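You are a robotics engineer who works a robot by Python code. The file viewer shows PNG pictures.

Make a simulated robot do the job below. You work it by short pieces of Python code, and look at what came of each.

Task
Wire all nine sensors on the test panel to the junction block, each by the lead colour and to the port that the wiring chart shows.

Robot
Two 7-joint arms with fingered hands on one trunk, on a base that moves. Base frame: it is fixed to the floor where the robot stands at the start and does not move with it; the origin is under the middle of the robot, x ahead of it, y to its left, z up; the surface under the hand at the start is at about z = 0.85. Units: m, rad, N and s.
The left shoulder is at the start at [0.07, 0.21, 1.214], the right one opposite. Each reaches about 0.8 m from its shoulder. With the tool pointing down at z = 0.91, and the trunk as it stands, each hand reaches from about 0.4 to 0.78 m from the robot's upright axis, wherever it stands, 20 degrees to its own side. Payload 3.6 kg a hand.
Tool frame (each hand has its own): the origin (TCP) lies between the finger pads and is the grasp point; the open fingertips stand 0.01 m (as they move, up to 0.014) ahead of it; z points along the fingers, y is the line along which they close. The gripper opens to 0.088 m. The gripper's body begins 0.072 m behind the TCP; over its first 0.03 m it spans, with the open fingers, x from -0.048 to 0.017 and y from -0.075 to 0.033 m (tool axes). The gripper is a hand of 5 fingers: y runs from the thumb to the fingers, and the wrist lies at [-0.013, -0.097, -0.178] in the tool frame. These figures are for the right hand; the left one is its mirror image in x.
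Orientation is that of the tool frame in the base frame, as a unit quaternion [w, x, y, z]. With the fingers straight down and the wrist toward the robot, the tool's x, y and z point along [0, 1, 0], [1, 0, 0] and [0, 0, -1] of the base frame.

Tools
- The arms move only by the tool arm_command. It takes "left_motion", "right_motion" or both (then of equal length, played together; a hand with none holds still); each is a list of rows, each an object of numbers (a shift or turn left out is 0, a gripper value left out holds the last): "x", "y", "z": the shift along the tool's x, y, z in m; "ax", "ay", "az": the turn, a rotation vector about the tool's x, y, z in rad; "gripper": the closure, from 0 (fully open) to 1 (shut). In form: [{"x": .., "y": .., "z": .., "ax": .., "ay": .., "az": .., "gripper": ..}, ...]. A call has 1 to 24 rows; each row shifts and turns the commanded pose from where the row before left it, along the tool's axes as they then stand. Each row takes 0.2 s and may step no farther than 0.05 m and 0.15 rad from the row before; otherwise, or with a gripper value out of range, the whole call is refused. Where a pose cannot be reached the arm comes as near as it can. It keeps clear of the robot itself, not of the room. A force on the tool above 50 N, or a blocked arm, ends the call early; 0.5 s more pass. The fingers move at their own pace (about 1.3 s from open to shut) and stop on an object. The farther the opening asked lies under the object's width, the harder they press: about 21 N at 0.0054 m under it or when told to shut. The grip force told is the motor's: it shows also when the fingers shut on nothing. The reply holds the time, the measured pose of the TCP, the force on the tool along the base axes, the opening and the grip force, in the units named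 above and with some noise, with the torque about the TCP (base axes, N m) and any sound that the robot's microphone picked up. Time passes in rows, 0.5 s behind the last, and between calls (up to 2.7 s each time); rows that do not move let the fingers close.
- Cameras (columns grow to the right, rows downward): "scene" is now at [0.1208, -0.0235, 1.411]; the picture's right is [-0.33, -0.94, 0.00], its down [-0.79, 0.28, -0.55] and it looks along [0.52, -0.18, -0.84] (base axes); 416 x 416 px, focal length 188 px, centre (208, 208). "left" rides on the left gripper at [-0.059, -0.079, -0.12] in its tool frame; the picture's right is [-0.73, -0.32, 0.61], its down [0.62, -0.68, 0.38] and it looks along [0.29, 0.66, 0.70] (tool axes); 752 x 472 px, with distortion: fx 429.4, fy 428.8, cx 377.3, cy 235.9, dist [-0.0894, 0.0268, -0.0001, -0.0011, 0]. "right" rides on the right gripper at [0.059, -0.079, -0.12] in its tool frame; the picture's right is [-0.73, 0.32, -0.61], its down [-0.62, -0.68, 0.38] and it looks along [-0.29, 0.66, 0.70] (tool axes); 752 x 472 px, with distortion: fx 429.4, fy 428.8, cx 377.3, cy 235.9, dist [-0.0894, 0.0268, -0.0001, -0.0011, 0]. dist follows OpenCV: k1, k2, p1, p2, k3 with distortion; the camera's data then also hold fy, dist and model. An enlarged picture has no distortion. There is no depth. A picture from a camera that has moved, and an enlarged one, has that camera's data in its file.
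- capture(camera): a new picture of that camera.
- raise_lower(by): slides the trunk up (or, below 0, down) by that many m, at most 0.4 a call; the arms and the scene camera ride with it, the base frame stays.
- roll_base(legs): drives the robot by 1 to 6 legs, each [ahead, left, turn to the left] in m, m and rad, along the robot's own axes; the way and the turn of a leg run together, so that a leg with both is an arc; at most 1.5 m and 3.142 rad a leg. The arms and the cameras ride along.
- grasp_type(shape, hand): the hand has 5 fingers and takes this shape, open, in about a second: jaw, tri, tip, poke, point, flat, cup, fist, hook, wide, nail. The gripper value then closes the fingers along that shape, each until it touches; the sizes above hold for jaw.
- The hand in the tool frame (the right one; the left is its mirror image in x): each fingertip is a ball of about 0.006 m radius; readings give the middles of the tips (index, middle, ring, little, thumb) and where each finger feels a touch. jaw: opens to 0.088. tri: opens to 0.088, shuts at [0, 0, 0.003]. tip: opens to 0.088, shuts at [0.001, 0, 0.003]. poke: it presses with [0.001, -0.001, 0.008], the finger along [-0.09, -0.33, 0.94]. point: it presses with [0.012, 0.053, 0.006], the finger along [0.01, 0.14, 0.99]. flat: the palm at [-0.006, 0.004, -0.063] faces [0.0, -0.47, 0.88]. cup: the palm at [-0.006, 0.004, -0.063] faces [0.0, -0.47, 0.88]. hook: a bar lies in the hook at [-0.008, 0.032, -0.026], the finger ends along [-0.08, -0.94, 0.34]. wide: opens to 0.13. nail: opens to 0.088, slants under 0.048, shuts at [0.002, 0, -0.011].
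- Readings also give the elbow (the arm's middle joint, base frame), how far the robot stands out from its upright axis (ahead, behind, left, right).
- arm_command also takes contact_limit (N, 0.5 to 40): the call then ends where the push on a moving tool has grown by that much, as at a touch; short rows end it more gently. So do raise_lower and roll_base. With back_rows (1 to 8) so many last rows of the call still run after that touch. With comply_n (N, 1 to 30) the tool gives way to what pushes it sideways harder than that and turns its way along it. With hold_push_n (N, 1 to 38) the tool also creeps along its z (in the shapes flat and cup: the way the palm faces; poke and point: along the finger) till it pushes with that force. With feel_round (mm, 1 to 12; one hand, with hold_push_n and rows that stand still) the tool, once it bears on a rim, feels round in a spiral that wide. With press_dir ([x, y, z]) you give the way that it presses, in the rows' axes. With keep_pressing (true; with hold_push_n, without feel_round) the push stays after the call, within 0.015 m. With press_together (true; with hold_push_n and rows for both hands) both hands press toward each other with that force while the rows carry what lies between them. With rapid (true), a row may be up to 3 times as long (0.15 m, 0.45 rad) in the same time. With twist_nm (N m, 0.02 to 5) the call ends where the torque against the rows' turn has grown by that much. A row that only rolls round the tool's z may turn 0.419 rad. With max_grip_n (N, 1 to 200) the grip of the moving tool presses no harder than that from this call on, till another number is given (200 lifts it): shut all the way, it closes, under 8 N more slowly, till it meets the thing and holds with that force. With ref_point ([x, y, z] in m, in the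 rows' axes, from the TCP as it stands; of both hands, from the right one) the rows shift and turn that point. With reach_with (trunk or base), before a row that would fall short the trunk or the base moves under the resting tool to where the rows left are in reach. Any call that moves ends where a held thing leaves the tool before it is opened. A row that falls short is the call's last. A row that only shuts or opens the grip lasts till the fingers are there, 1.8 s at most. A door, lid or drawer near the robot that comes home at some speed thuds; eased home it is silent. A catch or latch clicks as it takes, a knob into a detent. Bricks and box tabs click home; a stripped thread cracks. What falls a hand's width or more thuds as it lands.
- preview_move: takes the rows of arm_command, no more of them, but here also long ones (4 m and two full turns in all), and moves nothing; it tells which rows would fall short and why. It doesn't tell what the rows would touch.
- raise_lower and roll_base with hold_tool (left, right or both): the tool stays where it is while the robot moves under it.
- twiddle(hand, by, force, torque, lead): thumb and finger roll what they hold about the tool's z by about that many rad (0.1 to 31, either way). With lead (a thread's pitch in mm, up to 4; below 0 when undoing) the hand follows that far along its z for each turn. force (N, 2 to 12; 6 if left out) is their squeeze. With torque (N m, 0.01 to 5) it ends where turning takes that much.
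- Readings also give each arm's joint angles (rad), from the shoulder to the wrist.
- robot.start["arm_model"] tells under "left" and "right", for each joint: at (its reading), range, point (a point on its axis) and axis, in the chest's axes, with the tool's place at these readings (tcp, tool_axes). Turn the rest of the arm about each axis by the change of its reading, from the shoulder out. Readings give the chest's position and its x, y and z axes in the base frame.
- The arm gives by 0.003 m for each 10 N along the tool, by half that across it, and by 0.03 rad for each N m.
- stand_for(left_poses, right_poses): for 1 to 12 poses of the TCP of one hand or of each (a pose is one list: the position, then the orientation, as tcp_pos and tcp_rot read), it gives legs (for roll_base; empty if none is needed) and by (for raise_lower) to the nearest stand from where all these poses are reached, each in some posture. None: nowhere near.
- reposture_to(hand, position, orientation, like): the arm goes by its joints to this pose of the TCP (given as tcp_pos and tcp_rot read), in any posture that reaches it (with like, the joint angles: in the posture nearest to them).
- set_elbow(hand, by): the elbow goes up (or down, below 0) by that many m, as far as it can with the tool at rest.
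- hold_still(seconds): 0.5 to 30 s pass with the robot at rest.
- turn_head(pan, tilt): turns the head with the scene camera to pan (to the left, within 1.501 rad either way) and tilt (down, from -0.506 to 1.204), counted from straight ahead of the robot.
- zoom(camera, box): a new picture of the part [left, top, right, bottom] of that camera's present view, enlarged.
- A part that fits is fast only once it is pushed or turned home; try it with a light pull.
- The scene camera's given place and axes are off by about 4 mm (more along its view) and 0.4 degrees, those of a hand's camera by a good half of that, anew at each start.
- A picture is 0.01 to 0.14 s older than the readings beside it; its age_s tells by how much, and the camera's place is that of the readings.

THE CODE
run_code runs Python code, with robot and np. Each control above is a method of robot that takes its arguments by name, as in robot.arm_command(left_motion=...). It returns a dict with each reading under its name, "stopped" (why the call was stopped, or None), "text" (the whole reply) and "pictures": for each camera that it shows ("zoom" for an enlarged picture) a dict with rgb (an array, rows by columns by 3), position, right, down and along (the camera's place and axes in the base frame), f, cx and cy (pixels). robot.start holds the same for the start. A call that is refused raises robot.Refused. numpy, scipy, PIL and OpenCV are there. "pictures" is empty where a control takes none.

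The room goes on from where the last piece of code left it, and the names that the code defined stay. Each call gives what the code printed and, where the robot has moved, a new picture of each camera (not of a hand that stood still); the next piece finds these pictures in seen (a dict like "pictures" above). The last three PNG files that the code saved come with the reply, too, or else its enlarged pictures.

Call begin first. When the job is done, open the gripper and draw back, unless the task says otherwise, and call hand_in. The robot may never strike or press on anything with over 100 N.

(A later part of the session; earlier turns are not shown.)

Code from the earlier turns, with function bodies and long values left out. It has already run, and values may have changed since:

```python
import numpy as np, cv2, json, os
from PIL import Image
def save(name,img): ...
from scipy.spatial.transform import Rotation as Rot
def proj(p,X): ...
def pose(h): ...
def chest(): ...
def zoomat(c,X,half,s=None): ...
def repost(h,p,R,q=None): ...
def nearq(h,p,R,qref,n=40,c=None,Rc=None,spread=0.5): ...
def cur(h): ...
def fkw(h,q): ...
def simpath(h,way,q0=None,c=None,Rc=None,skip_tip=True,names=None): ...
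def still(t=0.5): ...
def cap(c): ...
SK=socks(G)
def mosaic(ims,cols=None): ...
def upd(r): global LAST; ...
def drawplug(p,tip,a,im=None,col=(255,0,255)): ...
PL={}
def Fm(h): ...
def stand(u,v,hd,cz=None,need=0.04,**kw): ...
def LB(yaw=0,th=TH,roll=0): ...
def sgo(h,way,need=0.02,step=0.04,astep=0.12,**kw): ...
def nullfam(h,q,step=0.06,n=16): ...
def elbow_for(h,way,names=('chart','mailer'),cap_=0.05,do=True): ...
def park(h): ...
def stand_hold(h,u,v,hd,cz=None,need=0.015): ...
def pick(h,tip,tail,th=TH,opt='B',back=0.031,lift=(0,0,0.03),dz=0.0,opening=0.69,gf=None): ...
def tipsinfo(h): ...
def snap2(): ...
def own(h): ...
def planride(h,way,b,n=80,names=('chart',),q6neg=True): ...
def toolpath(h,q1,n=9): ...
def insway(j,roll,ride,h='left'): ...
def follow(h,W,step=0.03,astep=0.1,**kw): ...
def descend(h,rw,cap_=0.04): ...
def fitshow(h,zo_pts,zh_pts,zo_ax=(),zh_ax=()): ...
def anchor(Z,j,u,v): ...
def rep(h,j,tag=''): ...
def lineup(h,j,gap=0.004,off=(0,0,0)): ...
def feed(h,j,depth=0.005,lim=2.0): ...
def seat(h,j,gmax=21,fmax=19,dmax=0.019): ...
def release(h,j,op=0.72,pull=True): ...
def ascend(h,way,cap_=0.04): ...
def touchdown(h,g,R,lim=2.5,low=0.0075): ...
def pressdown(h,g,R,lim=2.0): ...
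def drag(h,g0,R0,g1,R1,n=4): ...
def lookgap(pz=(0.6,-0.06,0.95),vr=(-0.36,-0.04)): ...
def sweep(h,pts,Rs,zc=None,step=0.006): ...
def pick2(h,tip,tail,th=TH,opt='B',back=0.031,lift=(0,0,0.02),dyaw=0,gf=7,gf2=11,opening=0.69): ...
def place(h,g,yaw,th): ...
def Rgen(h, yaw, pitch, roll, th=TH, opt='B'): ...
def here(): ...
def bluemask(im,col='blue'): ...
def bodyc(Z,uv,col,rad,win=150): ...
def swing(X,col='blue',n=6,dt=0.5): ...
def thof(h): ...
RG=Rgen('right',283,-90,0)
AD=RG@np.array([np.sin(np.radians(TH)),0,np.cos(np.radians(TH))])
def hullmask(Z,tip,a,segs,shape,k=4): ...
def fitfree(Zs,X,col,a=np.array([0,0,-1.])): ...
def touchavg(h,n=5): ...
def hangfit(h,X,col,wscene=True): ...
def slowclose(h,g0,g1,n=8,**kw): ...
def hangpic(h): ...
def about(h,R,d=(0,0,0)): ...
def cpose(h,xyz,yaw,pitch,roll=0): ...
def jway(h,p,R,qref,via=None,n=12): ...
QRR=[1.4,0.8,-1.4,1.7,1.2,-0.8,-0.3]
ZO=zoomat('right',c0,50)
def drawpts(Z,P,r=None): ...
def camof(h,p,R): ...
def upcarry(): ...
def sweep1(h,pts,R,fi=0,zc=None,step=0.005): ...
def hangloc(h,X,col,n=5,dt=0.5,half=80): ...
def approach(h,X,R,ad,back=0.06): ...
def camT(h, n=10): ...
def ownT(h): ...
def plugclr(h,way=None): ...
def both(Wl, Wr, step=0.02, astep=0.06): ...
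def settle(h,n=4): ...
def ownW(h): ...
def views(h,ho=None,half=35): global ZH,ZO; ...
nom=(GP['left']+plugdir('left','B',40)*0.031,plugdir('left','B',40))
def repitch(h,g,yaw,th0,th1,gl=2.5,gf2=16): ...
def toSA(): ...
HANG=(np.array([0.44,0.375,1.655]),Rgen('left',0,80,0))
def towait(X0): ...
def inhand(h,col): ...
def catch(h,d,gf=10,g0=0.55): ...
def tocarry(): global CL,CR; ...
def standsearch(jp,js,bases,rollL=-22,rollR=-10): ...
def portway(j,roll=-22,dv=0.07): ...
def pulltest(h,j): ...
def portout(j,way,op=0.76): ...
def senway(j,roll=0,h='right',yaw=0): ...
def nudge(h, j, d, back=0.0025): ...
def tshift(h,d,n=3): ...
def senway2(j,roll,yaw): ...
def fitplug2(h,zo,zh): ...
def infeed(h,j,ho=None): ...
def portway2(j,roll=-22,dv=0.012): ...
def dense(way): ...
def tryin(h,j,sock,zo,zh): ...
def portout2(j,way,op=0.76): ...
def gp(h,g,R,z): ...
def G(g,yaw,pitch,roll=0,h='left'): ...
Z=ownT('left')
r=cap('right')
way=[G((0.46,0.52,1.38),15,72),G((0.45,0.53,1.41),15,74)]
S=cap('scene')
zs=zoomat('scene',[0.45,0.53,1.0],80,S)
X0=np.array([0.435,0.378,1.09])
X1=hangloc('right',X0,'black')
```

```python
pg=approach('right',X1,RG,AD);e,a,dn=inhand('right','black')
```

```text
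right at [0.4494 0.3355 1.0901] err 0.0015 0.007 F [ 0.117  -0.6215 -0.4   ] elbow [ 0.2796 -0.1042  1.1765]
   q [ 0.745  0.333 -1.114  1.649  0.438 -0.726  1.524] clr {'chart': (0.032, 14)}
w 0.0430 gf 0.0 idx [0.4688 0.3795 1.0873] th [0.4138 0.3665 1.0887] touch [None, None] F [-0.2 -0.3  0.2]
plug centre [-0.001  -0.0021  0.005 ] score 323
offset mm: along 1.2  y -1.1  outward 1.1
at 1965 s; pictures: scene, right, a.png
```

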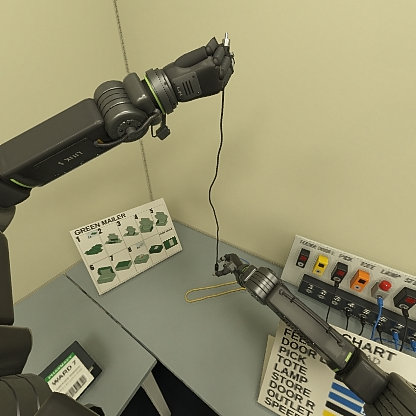

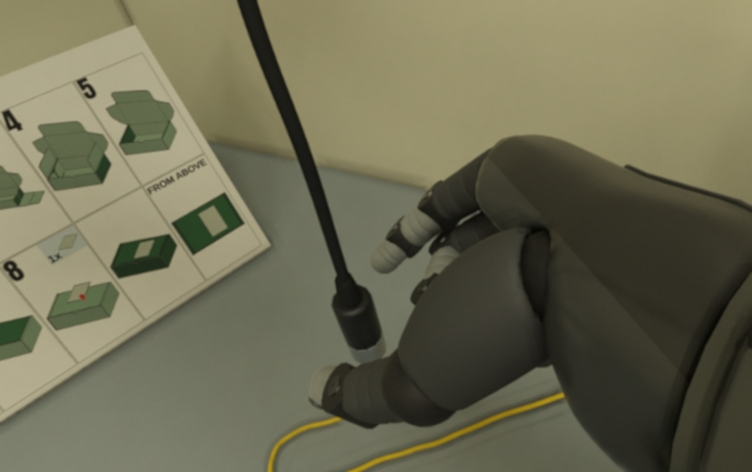

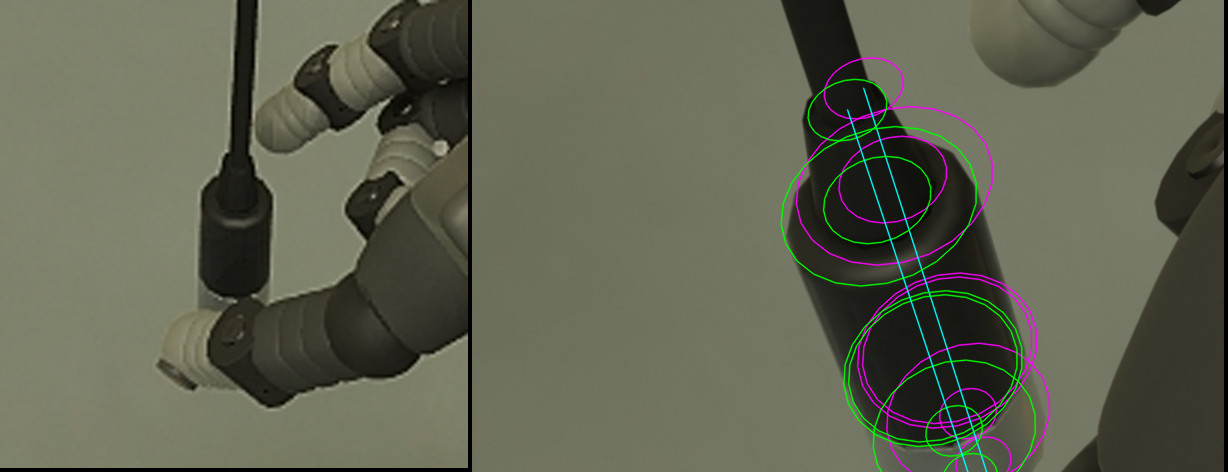

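```python
tshift('right',e*np.array([1,1,1]));still(1);e,a,dn=inhand('right','black');A=np.array(Image.open('a.png'));save('b.png',A)
if e@dn<0.001 and abs(e[1])<0.0015:
    catch('right',dn*max(e@dn,0)+np.array([0,e[1],0])*0.5,gf=10,g0=0.55)
```

```text
plug centre [-0.0011 -0.0007  0.0039] score 329
offset mm: along 0.6  y 0.3  outward 0.2
w 0.0090 gf 10.1 idx [0.4511 0.377  1.0873] th [0.4318 0.3703 1.0871] touch [array([0.4481, 0.3756, 1.087 ]), array([0.4361, 0.3721, 1.0876])] F [ 0.   0.3 -0.3]
w 0.0075 gf 8.1 idx [0.4422 0.3677 1.6547] th [0.441  0.3886 1.6548] touch [array([0.4421, 0.3707, 1.6556]), array([0.4419, 0.384 , 1.656 ])] F [-0.2  0.3 -0.1]
at 1972 s; pictures: scene, right, b.png, a.png
```

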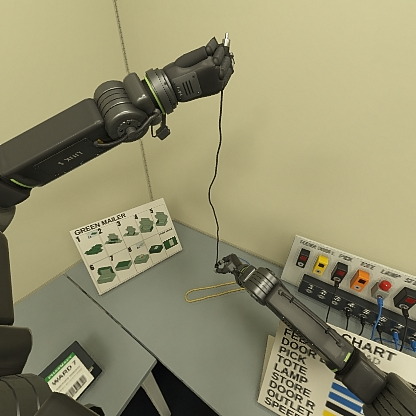

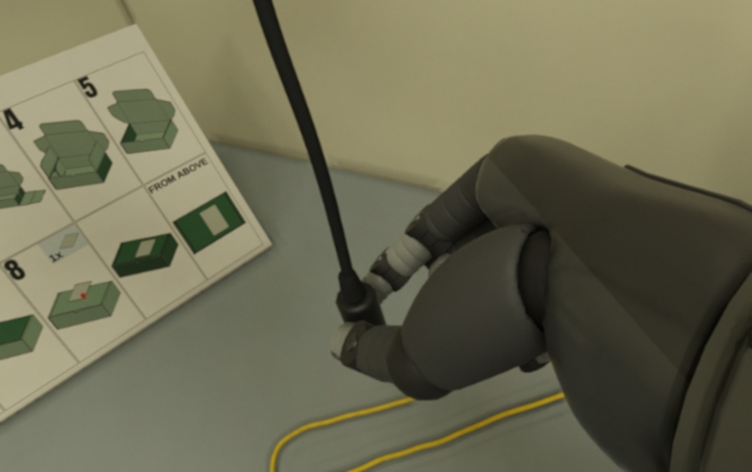

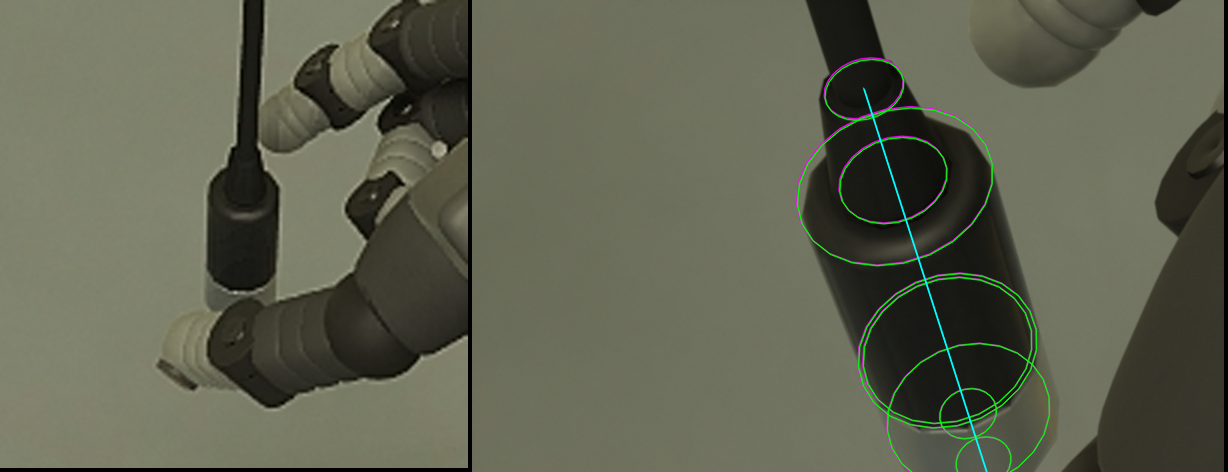

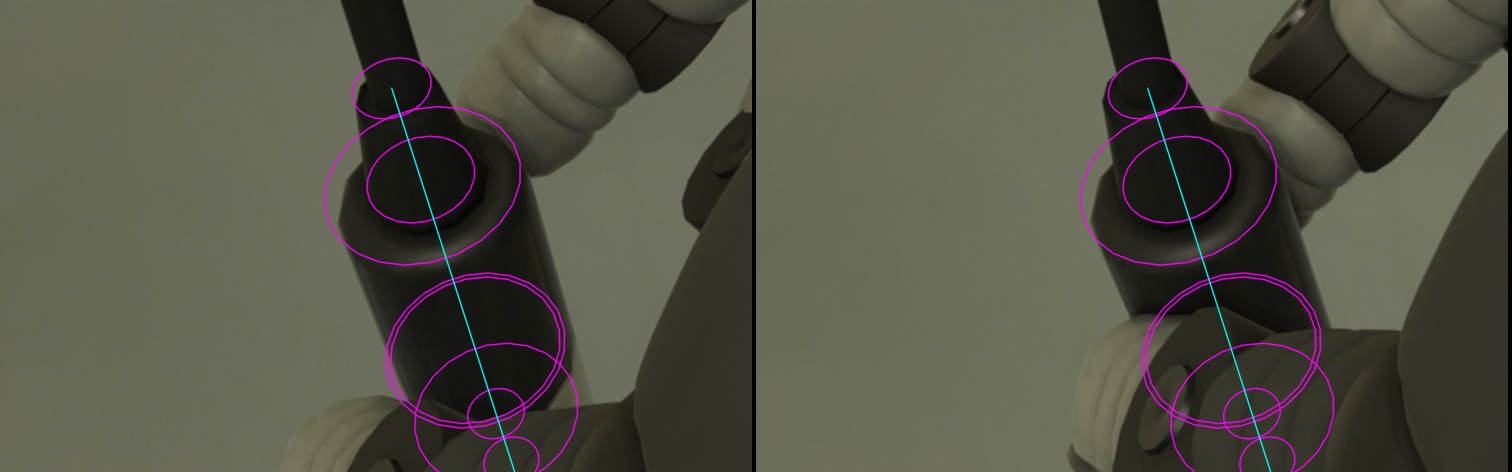

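```python
s=simpath('left',[(np.array([0.44,0.43,1.52]),Rgen('left',3,66,0))]);print(s)
CL=cpose('left',(0.54,0.15,0.01),12,42);print(simpath('left',[(np.array([0.44,0.43,1.52]),Rgen('left',3,66,0)),CL]))
standsearch(11,0,[(u,v,hd,cz) for (u,hd) in((0.115,-25),(0.13,-15),(0.14,-5)) for v in(0.09,0.13) for cz in(1.335,1.385)])
```

```text
{'err': np.float64(0.0002), 'mg': 0.45, 'cl': {}, 'q': array([ 2.1509,  1.3038, -1.8949,  2.0622, -2.0881, -0.1144,  2.1734]), 'mincl': 0.36}
{'err': np.float64(0.0002), 'mg': 0.17, 'cl': {}, 'q': array([ 1.234 ,  1.0462, -1.0116,  2.3435, -2.6709,  0.911 ,  2.7361]), 'mincl': 0.281}
(0.115, 0.09, -25, 1.335) L (0.064, 0.24, array([ 0.9,  0.8, -1.7,  1.6, -0.9, -0.5,  1.4])) R (0.049, 0.09, array([ 1.6, -0.3, -2.2,  1.2,  1.2, -0.3, -0.3]))
(0.115, 0.09, -25, 1.385) L (0.048, 0.34, array([ 0.3,  0.5, -0.8,  1.4, -0.8, -0.1,  0.7])) R (0.049, 0.16, array([ 1.3, -0.2, -1.9,  1.1,  1.1, -0.5, -0.6]))
(0.115, 0.13, -25, 1.335) L (0.064, 0.29, array([ 0.7,  0.6, -1.4,  1.5, -0.8, -0.4,  1.1])) R (0.032, 0.34, array([ 1.2, -0.1, -1.6,  1.3,  1. , -0.7, -0.8]))
(0.115, 0.13, -25, 1.385) L (0.064, 0.19, array([ 1. ,  0.5, -2. ,  1.3, -1. , -0.7,  1.8])) R (0.038, 0.32, array([ 1.1, -0.1, -1.6,  1.2,  1. , -0.6, -0.9]))
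(0.13, 0.09, -15, 1.335) L (0.064, 0.32, array([ 0.7,  0.6, -1.4,  1.5, -0.7, -0.3,  0.9])) R (0.049, 0.2, array([ 1.8, -0.2, -2.4,  1.5,  0.5, -0.3,  0.6]))
(0.13, 0.09, -15, 1.385) L (0.058, 0.38, array([ 0.7,  0.5, -1.6,  1.3, -1.2, -0.3,  1.6])) R (0.049, 0.46, array([ 1.2,  0.1, -1.7,  1.4,  0.7, -0.6, -0.4]))
(0.13, 0.13, -15, 1.335) L (0.063, 0.37, array([ 0.4,  0.4, -1. ,  1.4,  0. , -0.2, -0.1])) R None
(0.13, 0.13, -15, 1.385) L (0.057, 0.47, array([ 0.6,  0.3, -1.3,  1.2, -1.1, -0.2,  1.2])) R (0.049, 0.54, array([ 1.3,  0.1, -1.9,  1.5,  0.7, -0.5, -0.3]))
(0.14, 0.09, -5, 1.335) L (0.064, 0.41, array([ 0.8,  0.4, -1.6,  1.4, -0.8, -0.2,  1. ])) R (0.049, 0.53, array([ 1.5,  0.3, -2. ,  1.7,  0.6, -0.7,  0.1]))
(0.14, 0.09, -5, 1.385) L (0.052, 0.26, array([ 0.9,  0.3, -1.9,  1.2, -1.3, -0.4,  1.8])) R (0.049, 0.47, array([ 1.2,  0.3, -1.8,  1.6,  0.6, -0.7, -0.1]))
(0.14, 0.13, -5, 1.335) L (0.064, 0.35, array([ 0.9,  0.2, -1.8,  1.3, -0.8, -0.4,  1.3])) R (0.049, 0.46, array([ 1.5,  0.4, -1.9,  1.8,  0.6, -0.7, -0. ]))
(0.14, 0.13, -5, 1.385) L (0.054, 0.25, array([ 0.9,  0.1, -2. ,  1.1, -1.2, -0.4,  1.8])) R (0.049, 0.4, array([ 1.5,  0.3, -2.2,  1.7,  0.4, -0.5,  0.3]))
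at 1972 s; pictures: none, as the robot has not moved
```

```python
p,R=pose('right');sgo('right',[(p-AD*0.03+[0,0,0.07],R)],step=0.015)
p,R=pose('left');q0=cur('left');print(q0)
qr=q0.copy();qr[4]=0.5;qr[6]=q0[4]+q0[6]-0.5
q1,d=nearq('left',p,R,qr,n=30,spread=0.05);print(q1,d)
dev=[(np.linalg.norm(fkw('left',q0+(q1-q0)*t)[0]-p),np.linalg.norm(Rot.from_matrix(fkw('left',q0+(q1-q0)*t)[1].T@R).as_rotvec())) for t in np.linspace(0,1,7)];print(np.round(dev,3))
print(simpath('left',[(np.array([0.44,0.43,1.52]),Rgen('left',3,66,0))],q0=q1))
```

```text
right at [0.4479 0.3416 1.1599] err 0.0026 0.000 F [0.6702 0.0297 0.6   ] elbow [ 0.3032 -0.0949  1.2001]
   q [ 0.848  0.323 -1.066  1.758  0.524 -0.902  1.546] clr {}
[ 1.943  1.103 -1.381  1.943 -1.934 -0.003  1.96 ]
[ 1.9335  1.0956 -1.3769  1.9284  0.4972  0.009  -0.4767] 0.023165636551708533
[[0.005 0.002]
 [0.003 0.003]
 [0.002 0.005]
 [0.002 0.006]
 [0.001 0.006]
 [0.001 0.004]
 [0.    0.   ]]
{'err': np.float64(0.0002), 'mg': 0.45, 'cl': {}, 'q': array([ 1.9117,  1.3163, -1.6231,  2.0615,  0.4938,  0.0683, -0.4426]), 'mincl': 0.353}
at 1974 s; pictures: scene, right
```

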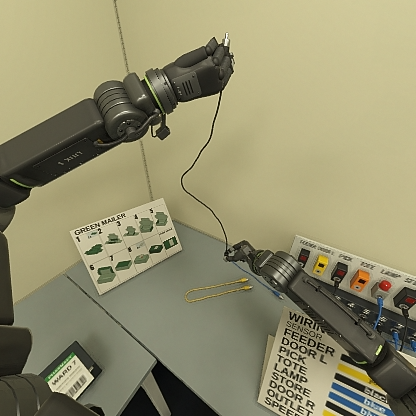

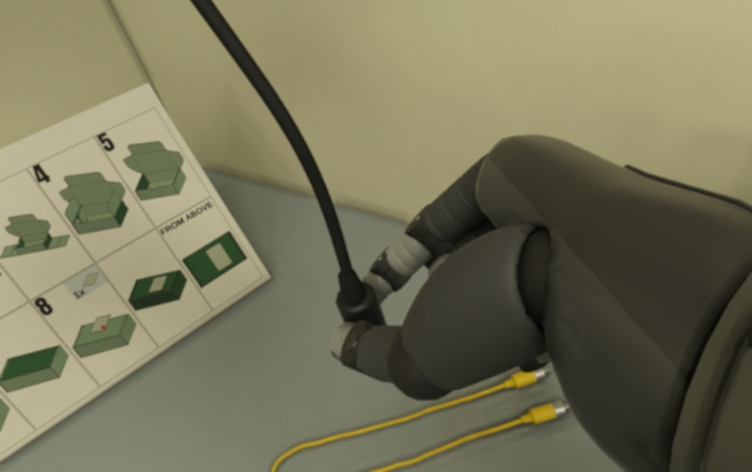

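```python
r=repost('left',p,R,q1);assert not r['stopped'];tipsinfo('left');tipsinfo('right')
sgo('left',[(np.array([0.44,0.43,1.52]),Rgen('left',3,66,0))],step=0.02,astep=0.05)
p,R=pose('right');sgo('right',[(p-AD*0.02+[0,0,0.03],R)],step=0.015)
CR=cpose('right',(0.55,-0.13,0.0),25,28);CL=cpose('left',(0.54,0.15,0.01),12,42)
W,s,dist=jway('right',*CR,QRR);assert s['err']<0.003 and dist.max()<0.45
follow('right',W,step=0.02,astep=0.06)
W2,s,dist=jway('left',*CL,[1.4,1.05,-1.2,2.25,0.5,-0.8,-0.2]);assert s['err']<0.003 and s['q'][5]<0
follow('left',W2,step=0.02,astep=0.06);tipsinfo('left');tipsinfo('right')
save('a.png',mosaic([drawplug(ownT('left'),*nom),drawplug(ownT('right'),*PL['right'])]))
```

```text
left at [0.439  0.3769 1.6544] q [1.946, 1.103, -1.384, 1.943, -1.946, -0.003, 1.976]
w 0.0060 gf 8.8 idx [0.4416 0.3672 1.6559] th [0.4413 0.388  1.6562] touch [array([0.4429, 0.3696, 1.6562]), array([0.4415, 0.3839, 1.6563])] F [-0.2  0.3 -0.1]
w 0.0081 gf 9.7 idx [0.4563 0.3484 1.1587] th [0.4369 0.3424 1.1586] touch [array([0.4531, 0.3462, 1.1585]), array([0.4403, 0.3431, 1.1589])] F [ 0.   0.3 -0.3]
left at [0.4402 0.429  1.5199] err 0.0010 0.005 F [-0.2819  0.3009 -1.    ] elbow [-0.0044  0.6366  1.4336]
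   q [ 2.154  1.312 -1.89   2.077 -2.061 -0.105  2.145] clr {}
right at [0.4515 0.3232 1.1903] err 0.0016 0.002 F [-0.544  0.155 -0.1  ] elbow [ 0.3133 -0.1103  1.2086]
   q [ 0.887  0.377 -1.026  1.829  0.599 -0.96   1.534] clr {}
right q1 [ 1.1902  0.9982 -0.8277  1.9059  1.9065 -0.8181 -1.7063] sim {'err': np.float64(0.0001), 'mg': 0.47, 'cl': {}, 'q': array([ 1.2479,  1.0242, -0.907 ,  1.9063,  1.9483, -0.7786, -1.7263]), 'mincl': 0.105} score 0.102 hands 0.35..0.36 zmin 1.19
right at [0.5146 0.1071 1.3831] err 0.0019
   q [ 1.264  1.04  -0.92   1.918  1.96  -0.766 -1.724] clr {}
left q1 [ 1.4295  1.0904 -1.2233  2.3386  0.444  -0.8633 -0.2892] sim {'err': np.float64(0.0002), 'mg': 0.17, 'cl': {}, 'q': array([ 2.217 ,  1.0533, -2.1048,  2.3387,  0.2251, -0.7327,  0.2237]), 'mincl': 0.311} score 0.202 hands 0.28..0.34 zmin 1.39
left at [0.445  0.3811 1.3927] err 0.0020
   q [ 2.124  1.087 -2.007  2.353  0.232 -0.749  0.168] clr {}
w 0.0069 gf 8.4 idx [0.4517 0.3735 1.3924] th [0.4425 0.3922 1.3928] touch [array([0.4522, 0.3762, 1.3918]), array([0.4438, 0.3876, 1.3926])] F [-0.2  0.3 -0.1]
w 0.0074 gf 10.2 idx [0.5117 0.1155 1.3799] th [0.5222 0.0991 1.3806] touch [array([0.5127, 0.1132, 1.3798]), array([0.5209, 0.1027, 1.3806])] F [ 0.   0.3 -0.3]
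at 2001 s; pictures: scene, right, left, a.png
```

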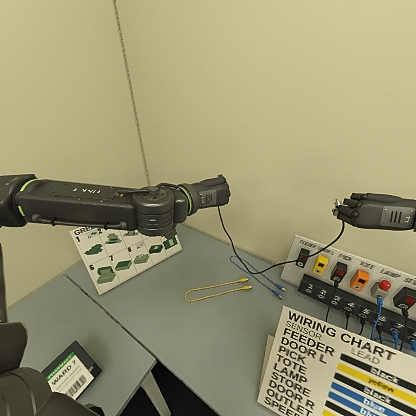

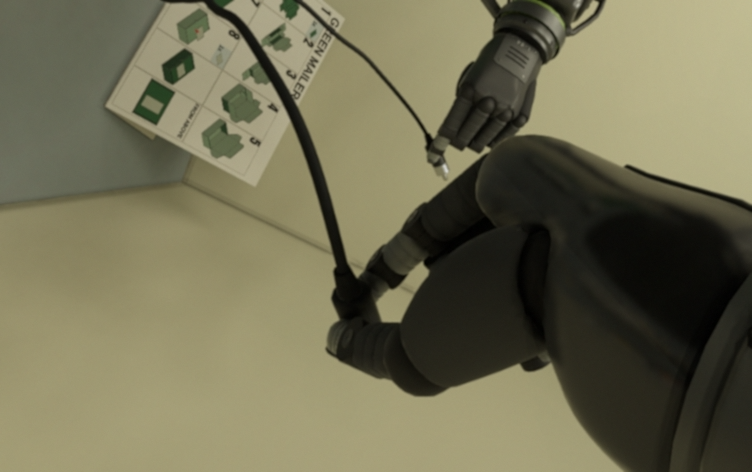

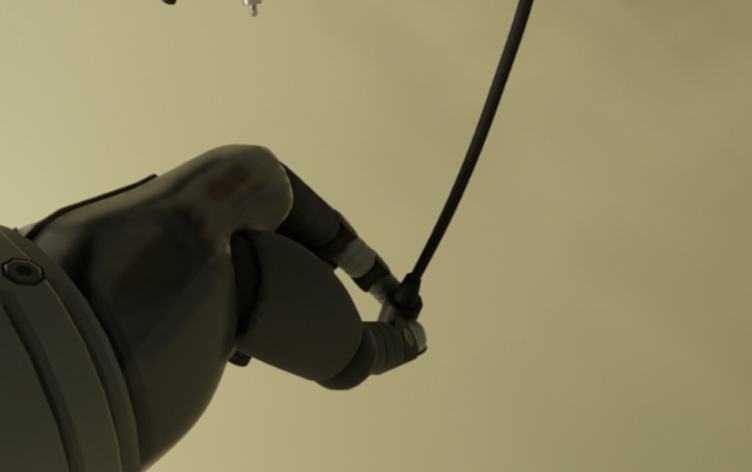

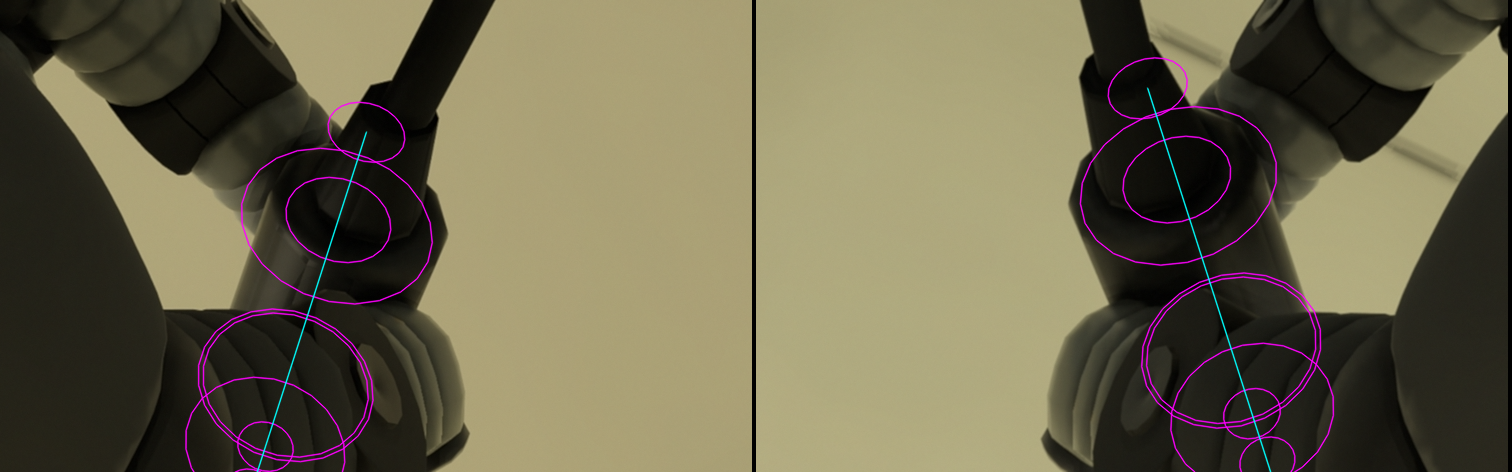

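```python
PL['left']=nom
sgo('left',[cpose('left',(0.51,0.15,0.01),12,42)],step=0.015)
stand(0.135,0.09,-10,None);upd(robot.turn_head(pan=0.1,tilt=0.7))
for h in('left','right'): print(pose(h)[0],cur(h));tipsinfo(h)
```

```text
left at [0.415  0.3744 1.394 ] err 0.0010 0.003 F [ 0.2432 -0.4369  0.1   ] elbow [0.0413 0.6266 1.4601]
   q [ 2.155  1.136 -2.004  2.459  0.274 -0.81   0.136] clr {}
base [ 0.1384  0.0876 -9.6319] chest [0.1439 0.0877 1.3838]
stand [ 0.1384  0.0876 -9.6319] 1.3838 clear (0.107, 'wall')
[0.671  0.153  1.3939] [ 2.161  1.134 -2.002  2.457  0.29  -0.81   0.131]
w 0.0069 gf 8.4 idx [0.6744 0.1435 1.3935] th [0.6734 0.1648 1.395 ] touch [array([0.6759, 0.1467, 1.3937]), array([0.672 , 0.1594, 1.3928])] F [-0.2  0.3 -0.1]
[ 0.6629 -0.1322  1.3831] [ 1.262  1.04  -0.923  1.922  1.951 -0.766 -1.724]
w 0.0074 gf 9.5 idx [ 0.6633 -0.1231  1.38  ] th [ 0.6668 -0.1423  1.3809] touch [array([ 0.6632, -0.1256,  1.3805]), array([ 0.6669, -0.1384,  1.3803])] F [ 0.   0.3 -0.3]
at 2007 s; pictures: scene, right, left
```

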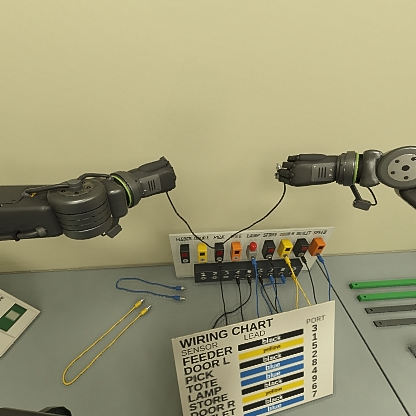

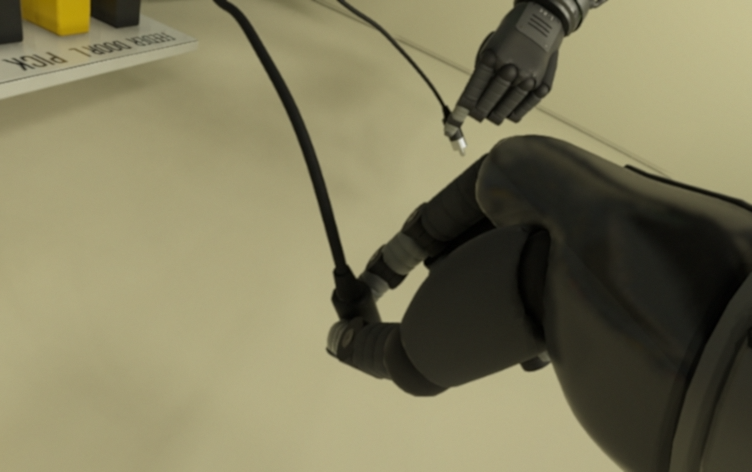

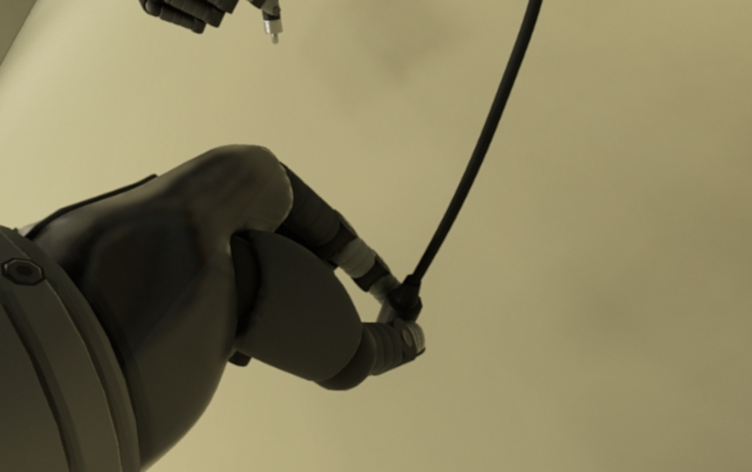

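```python
upd(robot.raise_lower(by=float(1.335-chest()[0][2])))
Wl=[G((0.655,0.12,1.25),0,30)];Wr=[G((0.65,-0.15,1.25),8,25,h='right')]
both(Wl,Wr,step=0.012)
for h in('left','right'): tipsinfo(h)
S=cap('scene');save('a.png',zoomat('scene',[0.6,-0.02,1.03],70,S)['rgb'])
```

```text
left [0.6518 0.1178 1.2504]    q [ 1.925  1.023 -2.021  2.464  0.173 -0.859  0.283] clr {}
right [ 0.6452 -0.1486  1.2508]    q [ 1.084  1.162 -0.997  2.066  1.745 -0.567 -1.588] clr {}
w 0.0077 gf 8.9 idx [0.6554 0.109  1.248 ] th [0.6537 0.1286 1.2502] touch [array([0.655 , 0.1122, 1.2472]), array([0.6537, 0.1247, 1.2493])] F [-0.2  0.3 -0.1]
w 0.0096 gf 9.9 idx [ 0.6451 -0.1406  1.2472] th [ 0.6487 -0.1594  1.2504] touch [array([ 0.6471, -0.1431,  1.2481]), array([ 0.6474, -0.1554,  1.2491])] F [ 0.   0.3 -0.3]
at 2010 s; pictures: scene, right, left, a.png
```

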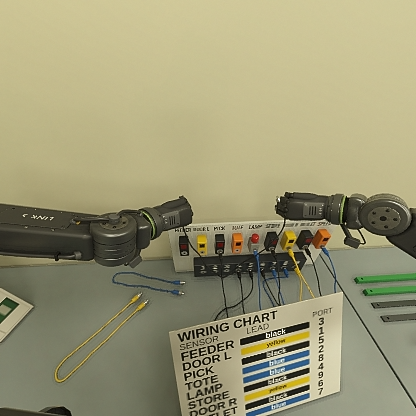

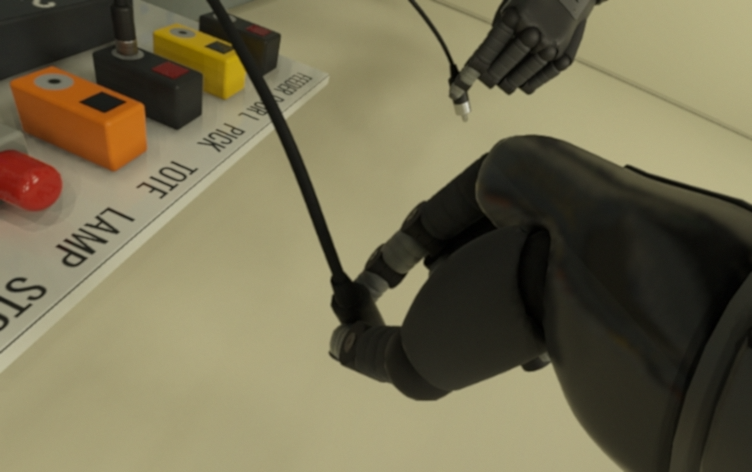

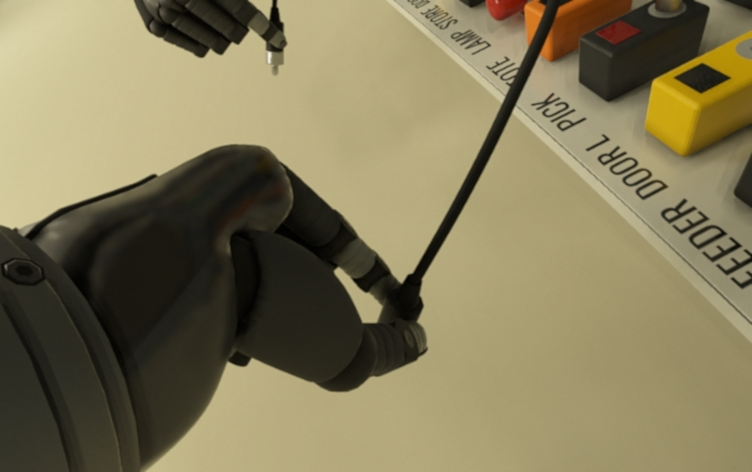

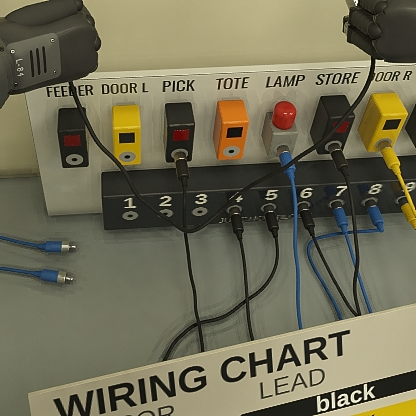

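```python
j=11
way=portway2(j,-22,dv=0.0)
print(plugclr('left',dense(way)))
Wl=[G((0.62,0.05,1.17),0,14,-4)];Wr=[G((0.62,-0.19,1.17),5,12,h='right')]
print(simpath('left',Wl),simpath('right',Wr))
both(Wl,Wr,step=0.012)
elbow_for('left',way[::-1],cap_=0.05,do=False)
for h in('left','right'): tipsinfo(h)
S=cap('scene');save('a.png',zoomat('scene',[0.6,-0.02,1.0],70,S)['rgb'])
```

```text
{2: (0.009, 8), 12: (0.019, 0)}
{'err': np.float64(0.0), 'mg': 0.06, 'cl': {}, 'q': array([ 1.7256,  0.7634, -1.977 ,  2.3716,  0.2028, -0.9222,  0.502 ]), 'mincl': 0.078} {'err': np.float64(0.0), 'mg': 0.45, 'cl': {}, 'q': array([ 0.9787,  1.2526, -1.0482,  2.0315,  1.8351, -0.6163, -1.6442]), 'mincl': 0.067}
left [0.6177 0.0489 1.1704]    q [ 1.719  0.77  -1.967  2.377  0.199 -0.927  0.496] clr {}
right [ 0.6189 -0.1897  1.1721]    q [ 0.963  1.25  -1.023  2.035  1.831 -0.623 -1.644] clr {'chart': (0.067, 31)}
elbow: now d 0.033 mg 0.20 ok True; best dz 0.000 d 0.033 mg 0.20 ok True
w 0.0094 gf 8.4 idx [0.6196 0.0396 1.1677] th [0.6191 0.0602 1.1675] touch [array([0.6186, 0.0424, 1.1673]), array([0.619 , 0.0564, 1.1677])] F [-0.2  0.3 -0.1]
w 0.0097 gf 9.9 idx [ 0.6183 -0.1818  1.1684] th [ 0.6199 -0.2024  1.1691] touch [array([ 0.619 , -0.1847,  1.1671]), array([ 0.6202, -0.1975,  1.1675])] F [ 0.   0.3 -0.3]
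at 2014 s; pictures: scene, right, left, a.png
```

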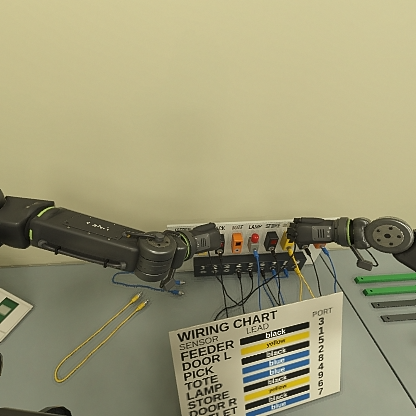

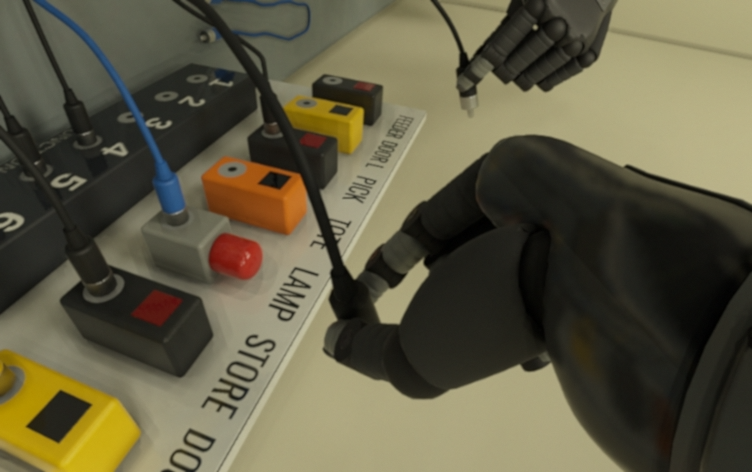

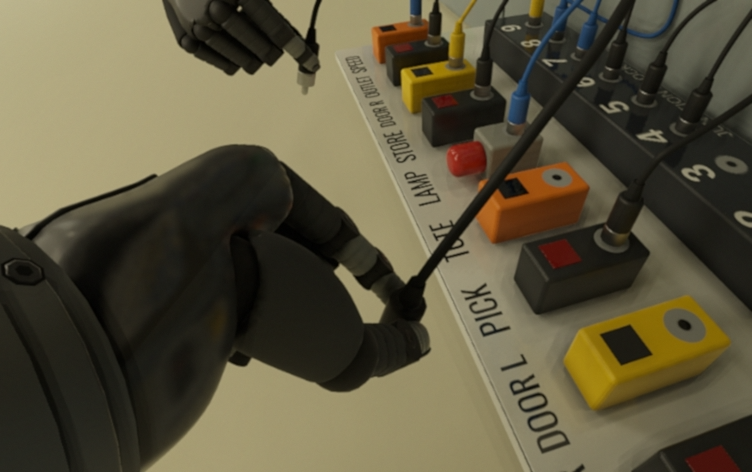

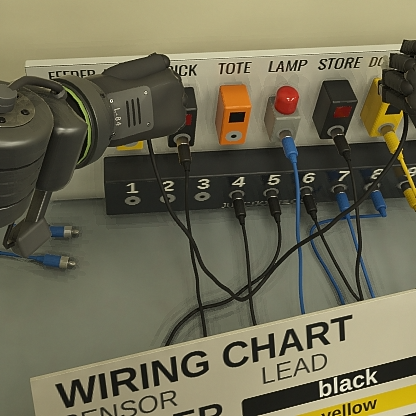

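```python
s=SK[j];R=LB(0,40,-22)
way=[(s-[0.021,0,-0.002],R),(s-[0.043,0,-0.002],R),(np.array([0.614,s[1]-0.002,0.925]),R),(np.array([0.608,s[1]-0.006,0.97]),R),(np.array([0.608,s[1]-0.006,1.02]),LB(0,40,-15)),(np.array([0.61,s[1]-0.003,1.09]),LB(0,40,-8))]
print(plugclr('left',dense(way)))
rw=way[::-1]
for i in range(len(rw)-1):
    d,ok=elbow_for('left',rw[i:],cap_=0.04);assert ok and d>0.015
    sgo('left',[rw[i]],need=0.012,step=0.012,astep=0.05);still();f=Fm('left');print('F',np.round(f,1));assert abs(f).max()<3
tipsinfo('left');tipsinfo('right')
S=cap('scene');save('b.png',zoomat('scene',[0.6,-0.02,1.0],70,S)['rgb'])
```

```text
{2: (0.015, 8), 12: (0.019, 0)}
elbow: now d 0.029 mg 0.21 ok True; best dz 0.000 d 0.029 mg 0.21 ok True
left at [ 0.6093 -0.0336  1.0921] err 0.0022 0.005 F [ 0.5243  0.2918 -0.6   ] elbow [0.54   0.3586 1.3157]
   q [ 1.492  0.503 -1.916  2.093  0.215 -0.84   0.634] clr {'chart': (0.034, 31), 'sens': (0.062, 17)}
F [ 0.3  0.  -0.2]
elbow: now d 0.029 mg 0.47 ok True; best dz 0.000 d 0.029 mg 0.47 ok True
left at [ 0.6086 -0.0363  1.0199] err 0.0008 0.002 F [0.6215 0.117  0.5   ] elbow [0.5167 0.372  1.2314]
   q [ 1.216  0.532 -1.868  1.969 -0.143 -0.723  0.754] clr {'chart': (0.032, 15), 'sens': (0.058, 24)}
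F [ 0.1  0.1 -0.3]
elbow: now d 0.030 mg 0.62 ok True; best dz 0.000 d 0.030 mg 0.62 ok True
left at [ 0.609  -0.0375  0.968 ] err 0.0023 0.010 F [ 0.6026 -0.4657 -0.8   ] elbow [0.4848 0.379  1.175 ]
   q [ 0.965  0.545 -1.756  1.813 -0.487 -0.569  0.923] clr {'chart': (0.041, 13), 'sens': (0.057, 24), 'block': (0.058, 17)}
F [ 0.3 -0.2 -0.1]
elbow: now d 0.039 mg 0.78 ok True; best dz 0.020 d 0.040 mg 0.70 ok True
left at [ 0.6127 -0.0346  0.9252] err 0.0022 0.004 F [-0.117   0.6215 -0.7   ] elbow [0.4646 0.3744 1.1438]
   q [ 0.82   0.517 -1.67   1.665 -0.681 -0.464  1.002] clr {'bench': (0.063, 17), 'chart': (0.054, 13), 'plate': (0.069, 31), 'sens': (0.059, 24), 'block': (0.054, 17)}
F [ 0.  -0.3  0.1]
elbow: now d 0.053 mg 0.87 ok True; best dz 0.000 d 0.053 mg 0.87 ok True
left at [ 0.6304 -0.0287  0.9077] err 0.0026 0.006 F [-0.4468 -0.0198  0.1   ] elbow [0.4575 0.3702 1.1366]
   q [ 0.792  0.494 -1.637  1.555 -0.773 -0.387  1.077] clr {'bench': (0.045, 17), 'chart': (0.069, 12), 'plate': (0.059, 31), 'sens': (0.052, 24), 'block': (0.035, 24)}
F [ 0.1 -0.3  0.2]
w 0.0070 gf 8.6 idx [ 0.6317 -0.0382  0.9073] th [ 0.6321 -0.0178  0.9026] touch [array([ 0.6325, -0.0356,  0.9078]), array([ 0.6321, -0.0228,  0.9041])] F [ 0.1 -0.3  0.2]
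w 0.0074 gf 9.6 idx [ 0.6208 -0.1813  1.1681] th [ 0.6199 -0.2026  1.1676] touch [array([ 0.619 , -0.1851,  1.1681]), array([ 0.6212, -0.1977,  1.1674])] F [-0.1 -0.  -0.2]
at 2025 s; pictures: scene, left, b.png
```

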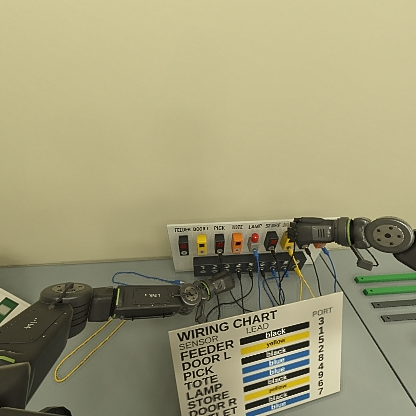

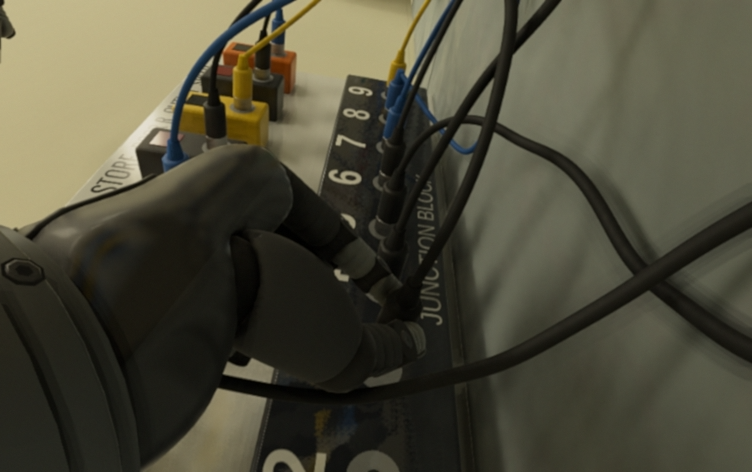

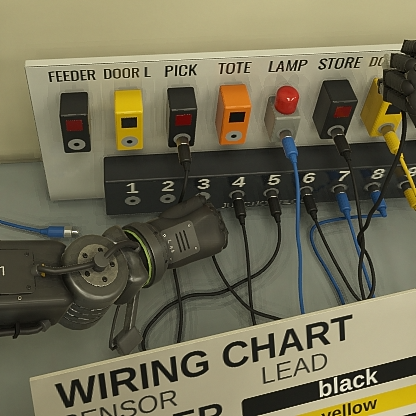

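```python
views('left');print(proj(ZO,SK[j]))
```

```text
pred ZO tip [383.9828 243.1519] collar [364.755  187.5797] ZH exit [1121.9915  131.3768] base [1093.9556  218.7236]
[395.6933 334.8394]
at 2027 s; pictures: scene, a.png
```

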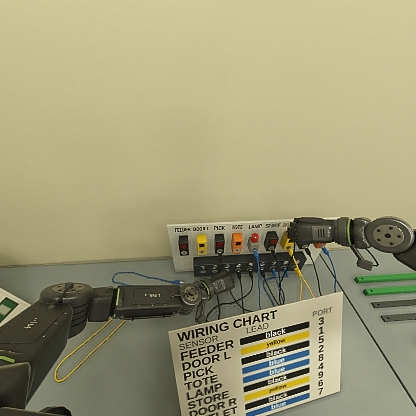

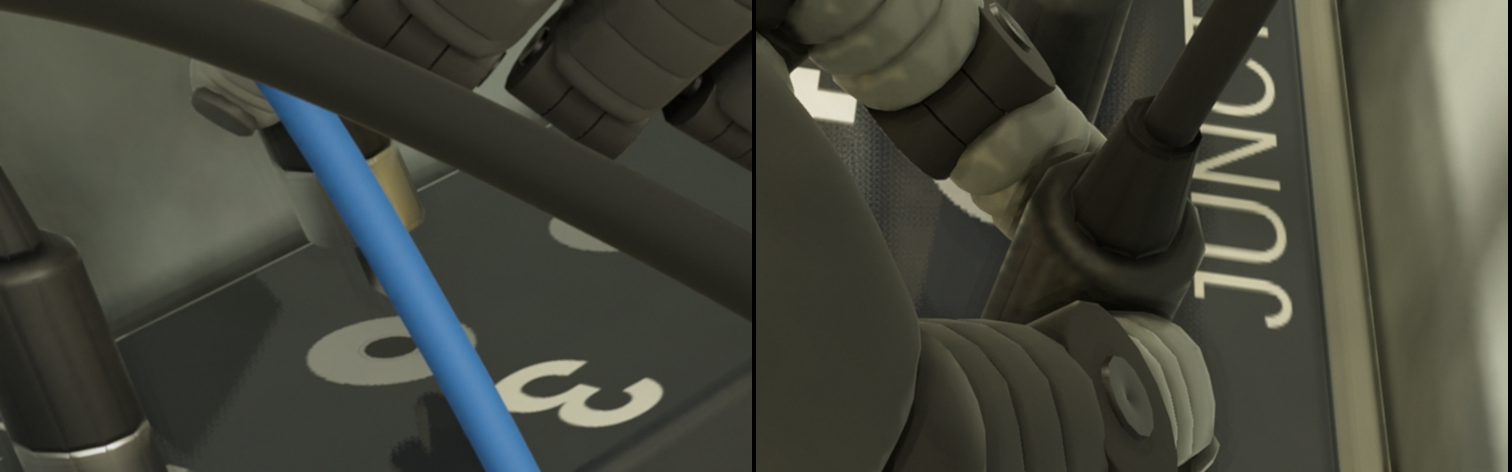

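```python
print(ZO['position'])
w=[G((0.62,-0.135,1.15),0,8,h='right')];print(simpath('right',w),plugclr('right',w));sgo('right',w,step=0.012)
views('left');print(proj(ZO,SK[j]))
```

```text
[ 0.4991 -0.281   1.1964]
{'err': np.float64(0.0002), 'mg': 0.39, 'cl': {'chart': 0.053}, 'q': array([ 1.032 ,  1.1207, -1.1397,  2.1248,  1.363 , -0.63  , -1.094 ]), 'mincl': 0.053} {}
right at [ 0.6169 -0.1319  1.1531] err 0.0027 0.003 F [ 0.1451  0.7674 -0.3   ] elbow [ 0.2657 -0.4155  1.2686]
   q [ 1.011  1.121 -1.114  2.143  1.342 -0.641 -1.07 ] clr {'chart': (0.054, 31)}
pred ZO tip [384.7976 242.6715] collar [352.0074 188.2042] ZH exit [1121.9915  131.3768] base [1093.9556  218.7236]
[413.3484 336.6397]
at 2031 s; pictures: scene, right, a.png
```

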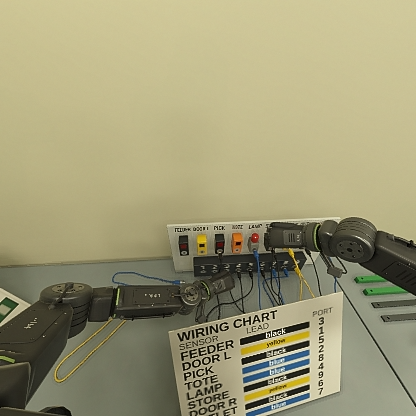

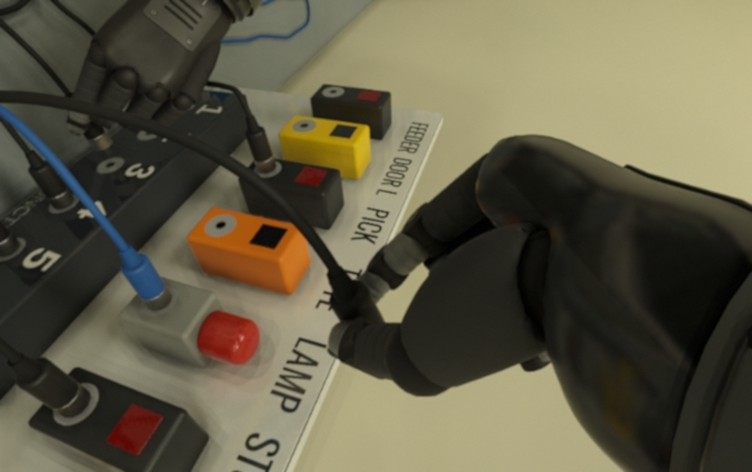

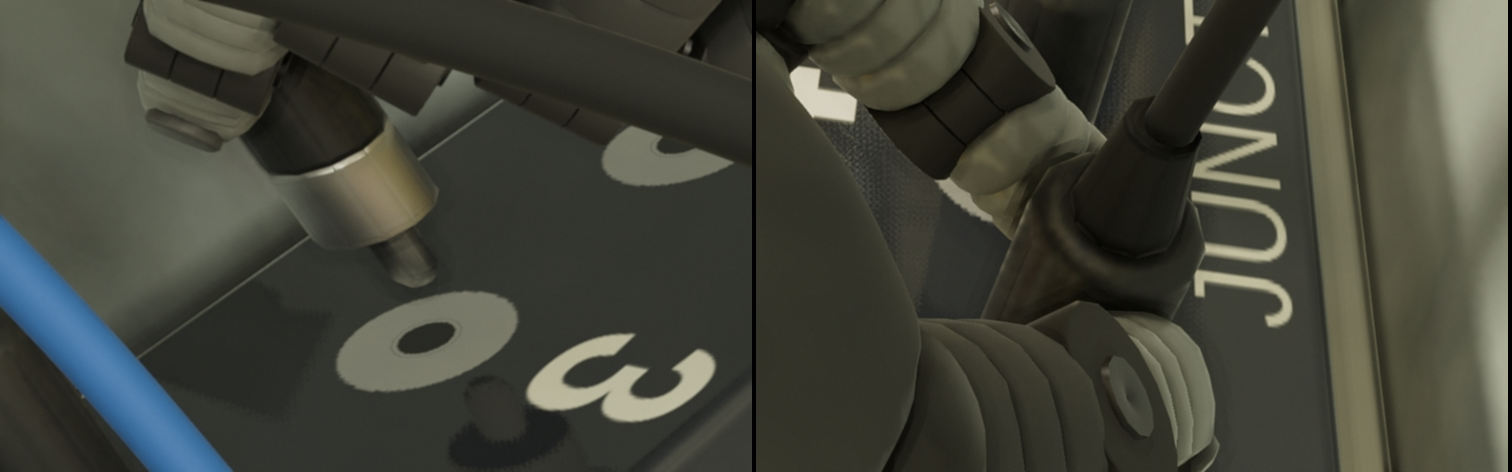

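```python
tryin('left',j,(426,338),[(411,264,0.0025),(375,213,0.010),(329,149,0.0195)],[(1167,124,0.051),(1130,213,0.041)])
```

```text
anchor px [12.6516  1.3603] mm [1.849  0.1988]
tip [ 0.6657 -0.029   0.9069] yaw 2.0 pitch 4.8 grip 0.0311 arm offset mm [ 2.6 -0.9  0.6] cost 4.3
theta_eff 35.0, side -0.1
{'panel': 0.054, 'sens': 0.033, 'block': 0.012} {2: (0.013, 10), 12: (0.021, 0)}
lined tip-sock [-3.5 -0.   0.2] yaw -0.1 pit 0.1 F [-0.2  0.1 -0.7] w 0.007 gf 8.3
fed tip-sock [ 3.4 -0.8 -0.4] yaw -0.3 pit 0.0 F [-2.5  0.  -0.3] w 0.0052 gf 19.6
at 2036 s; pictures: scene, left, b.png, a.png
```

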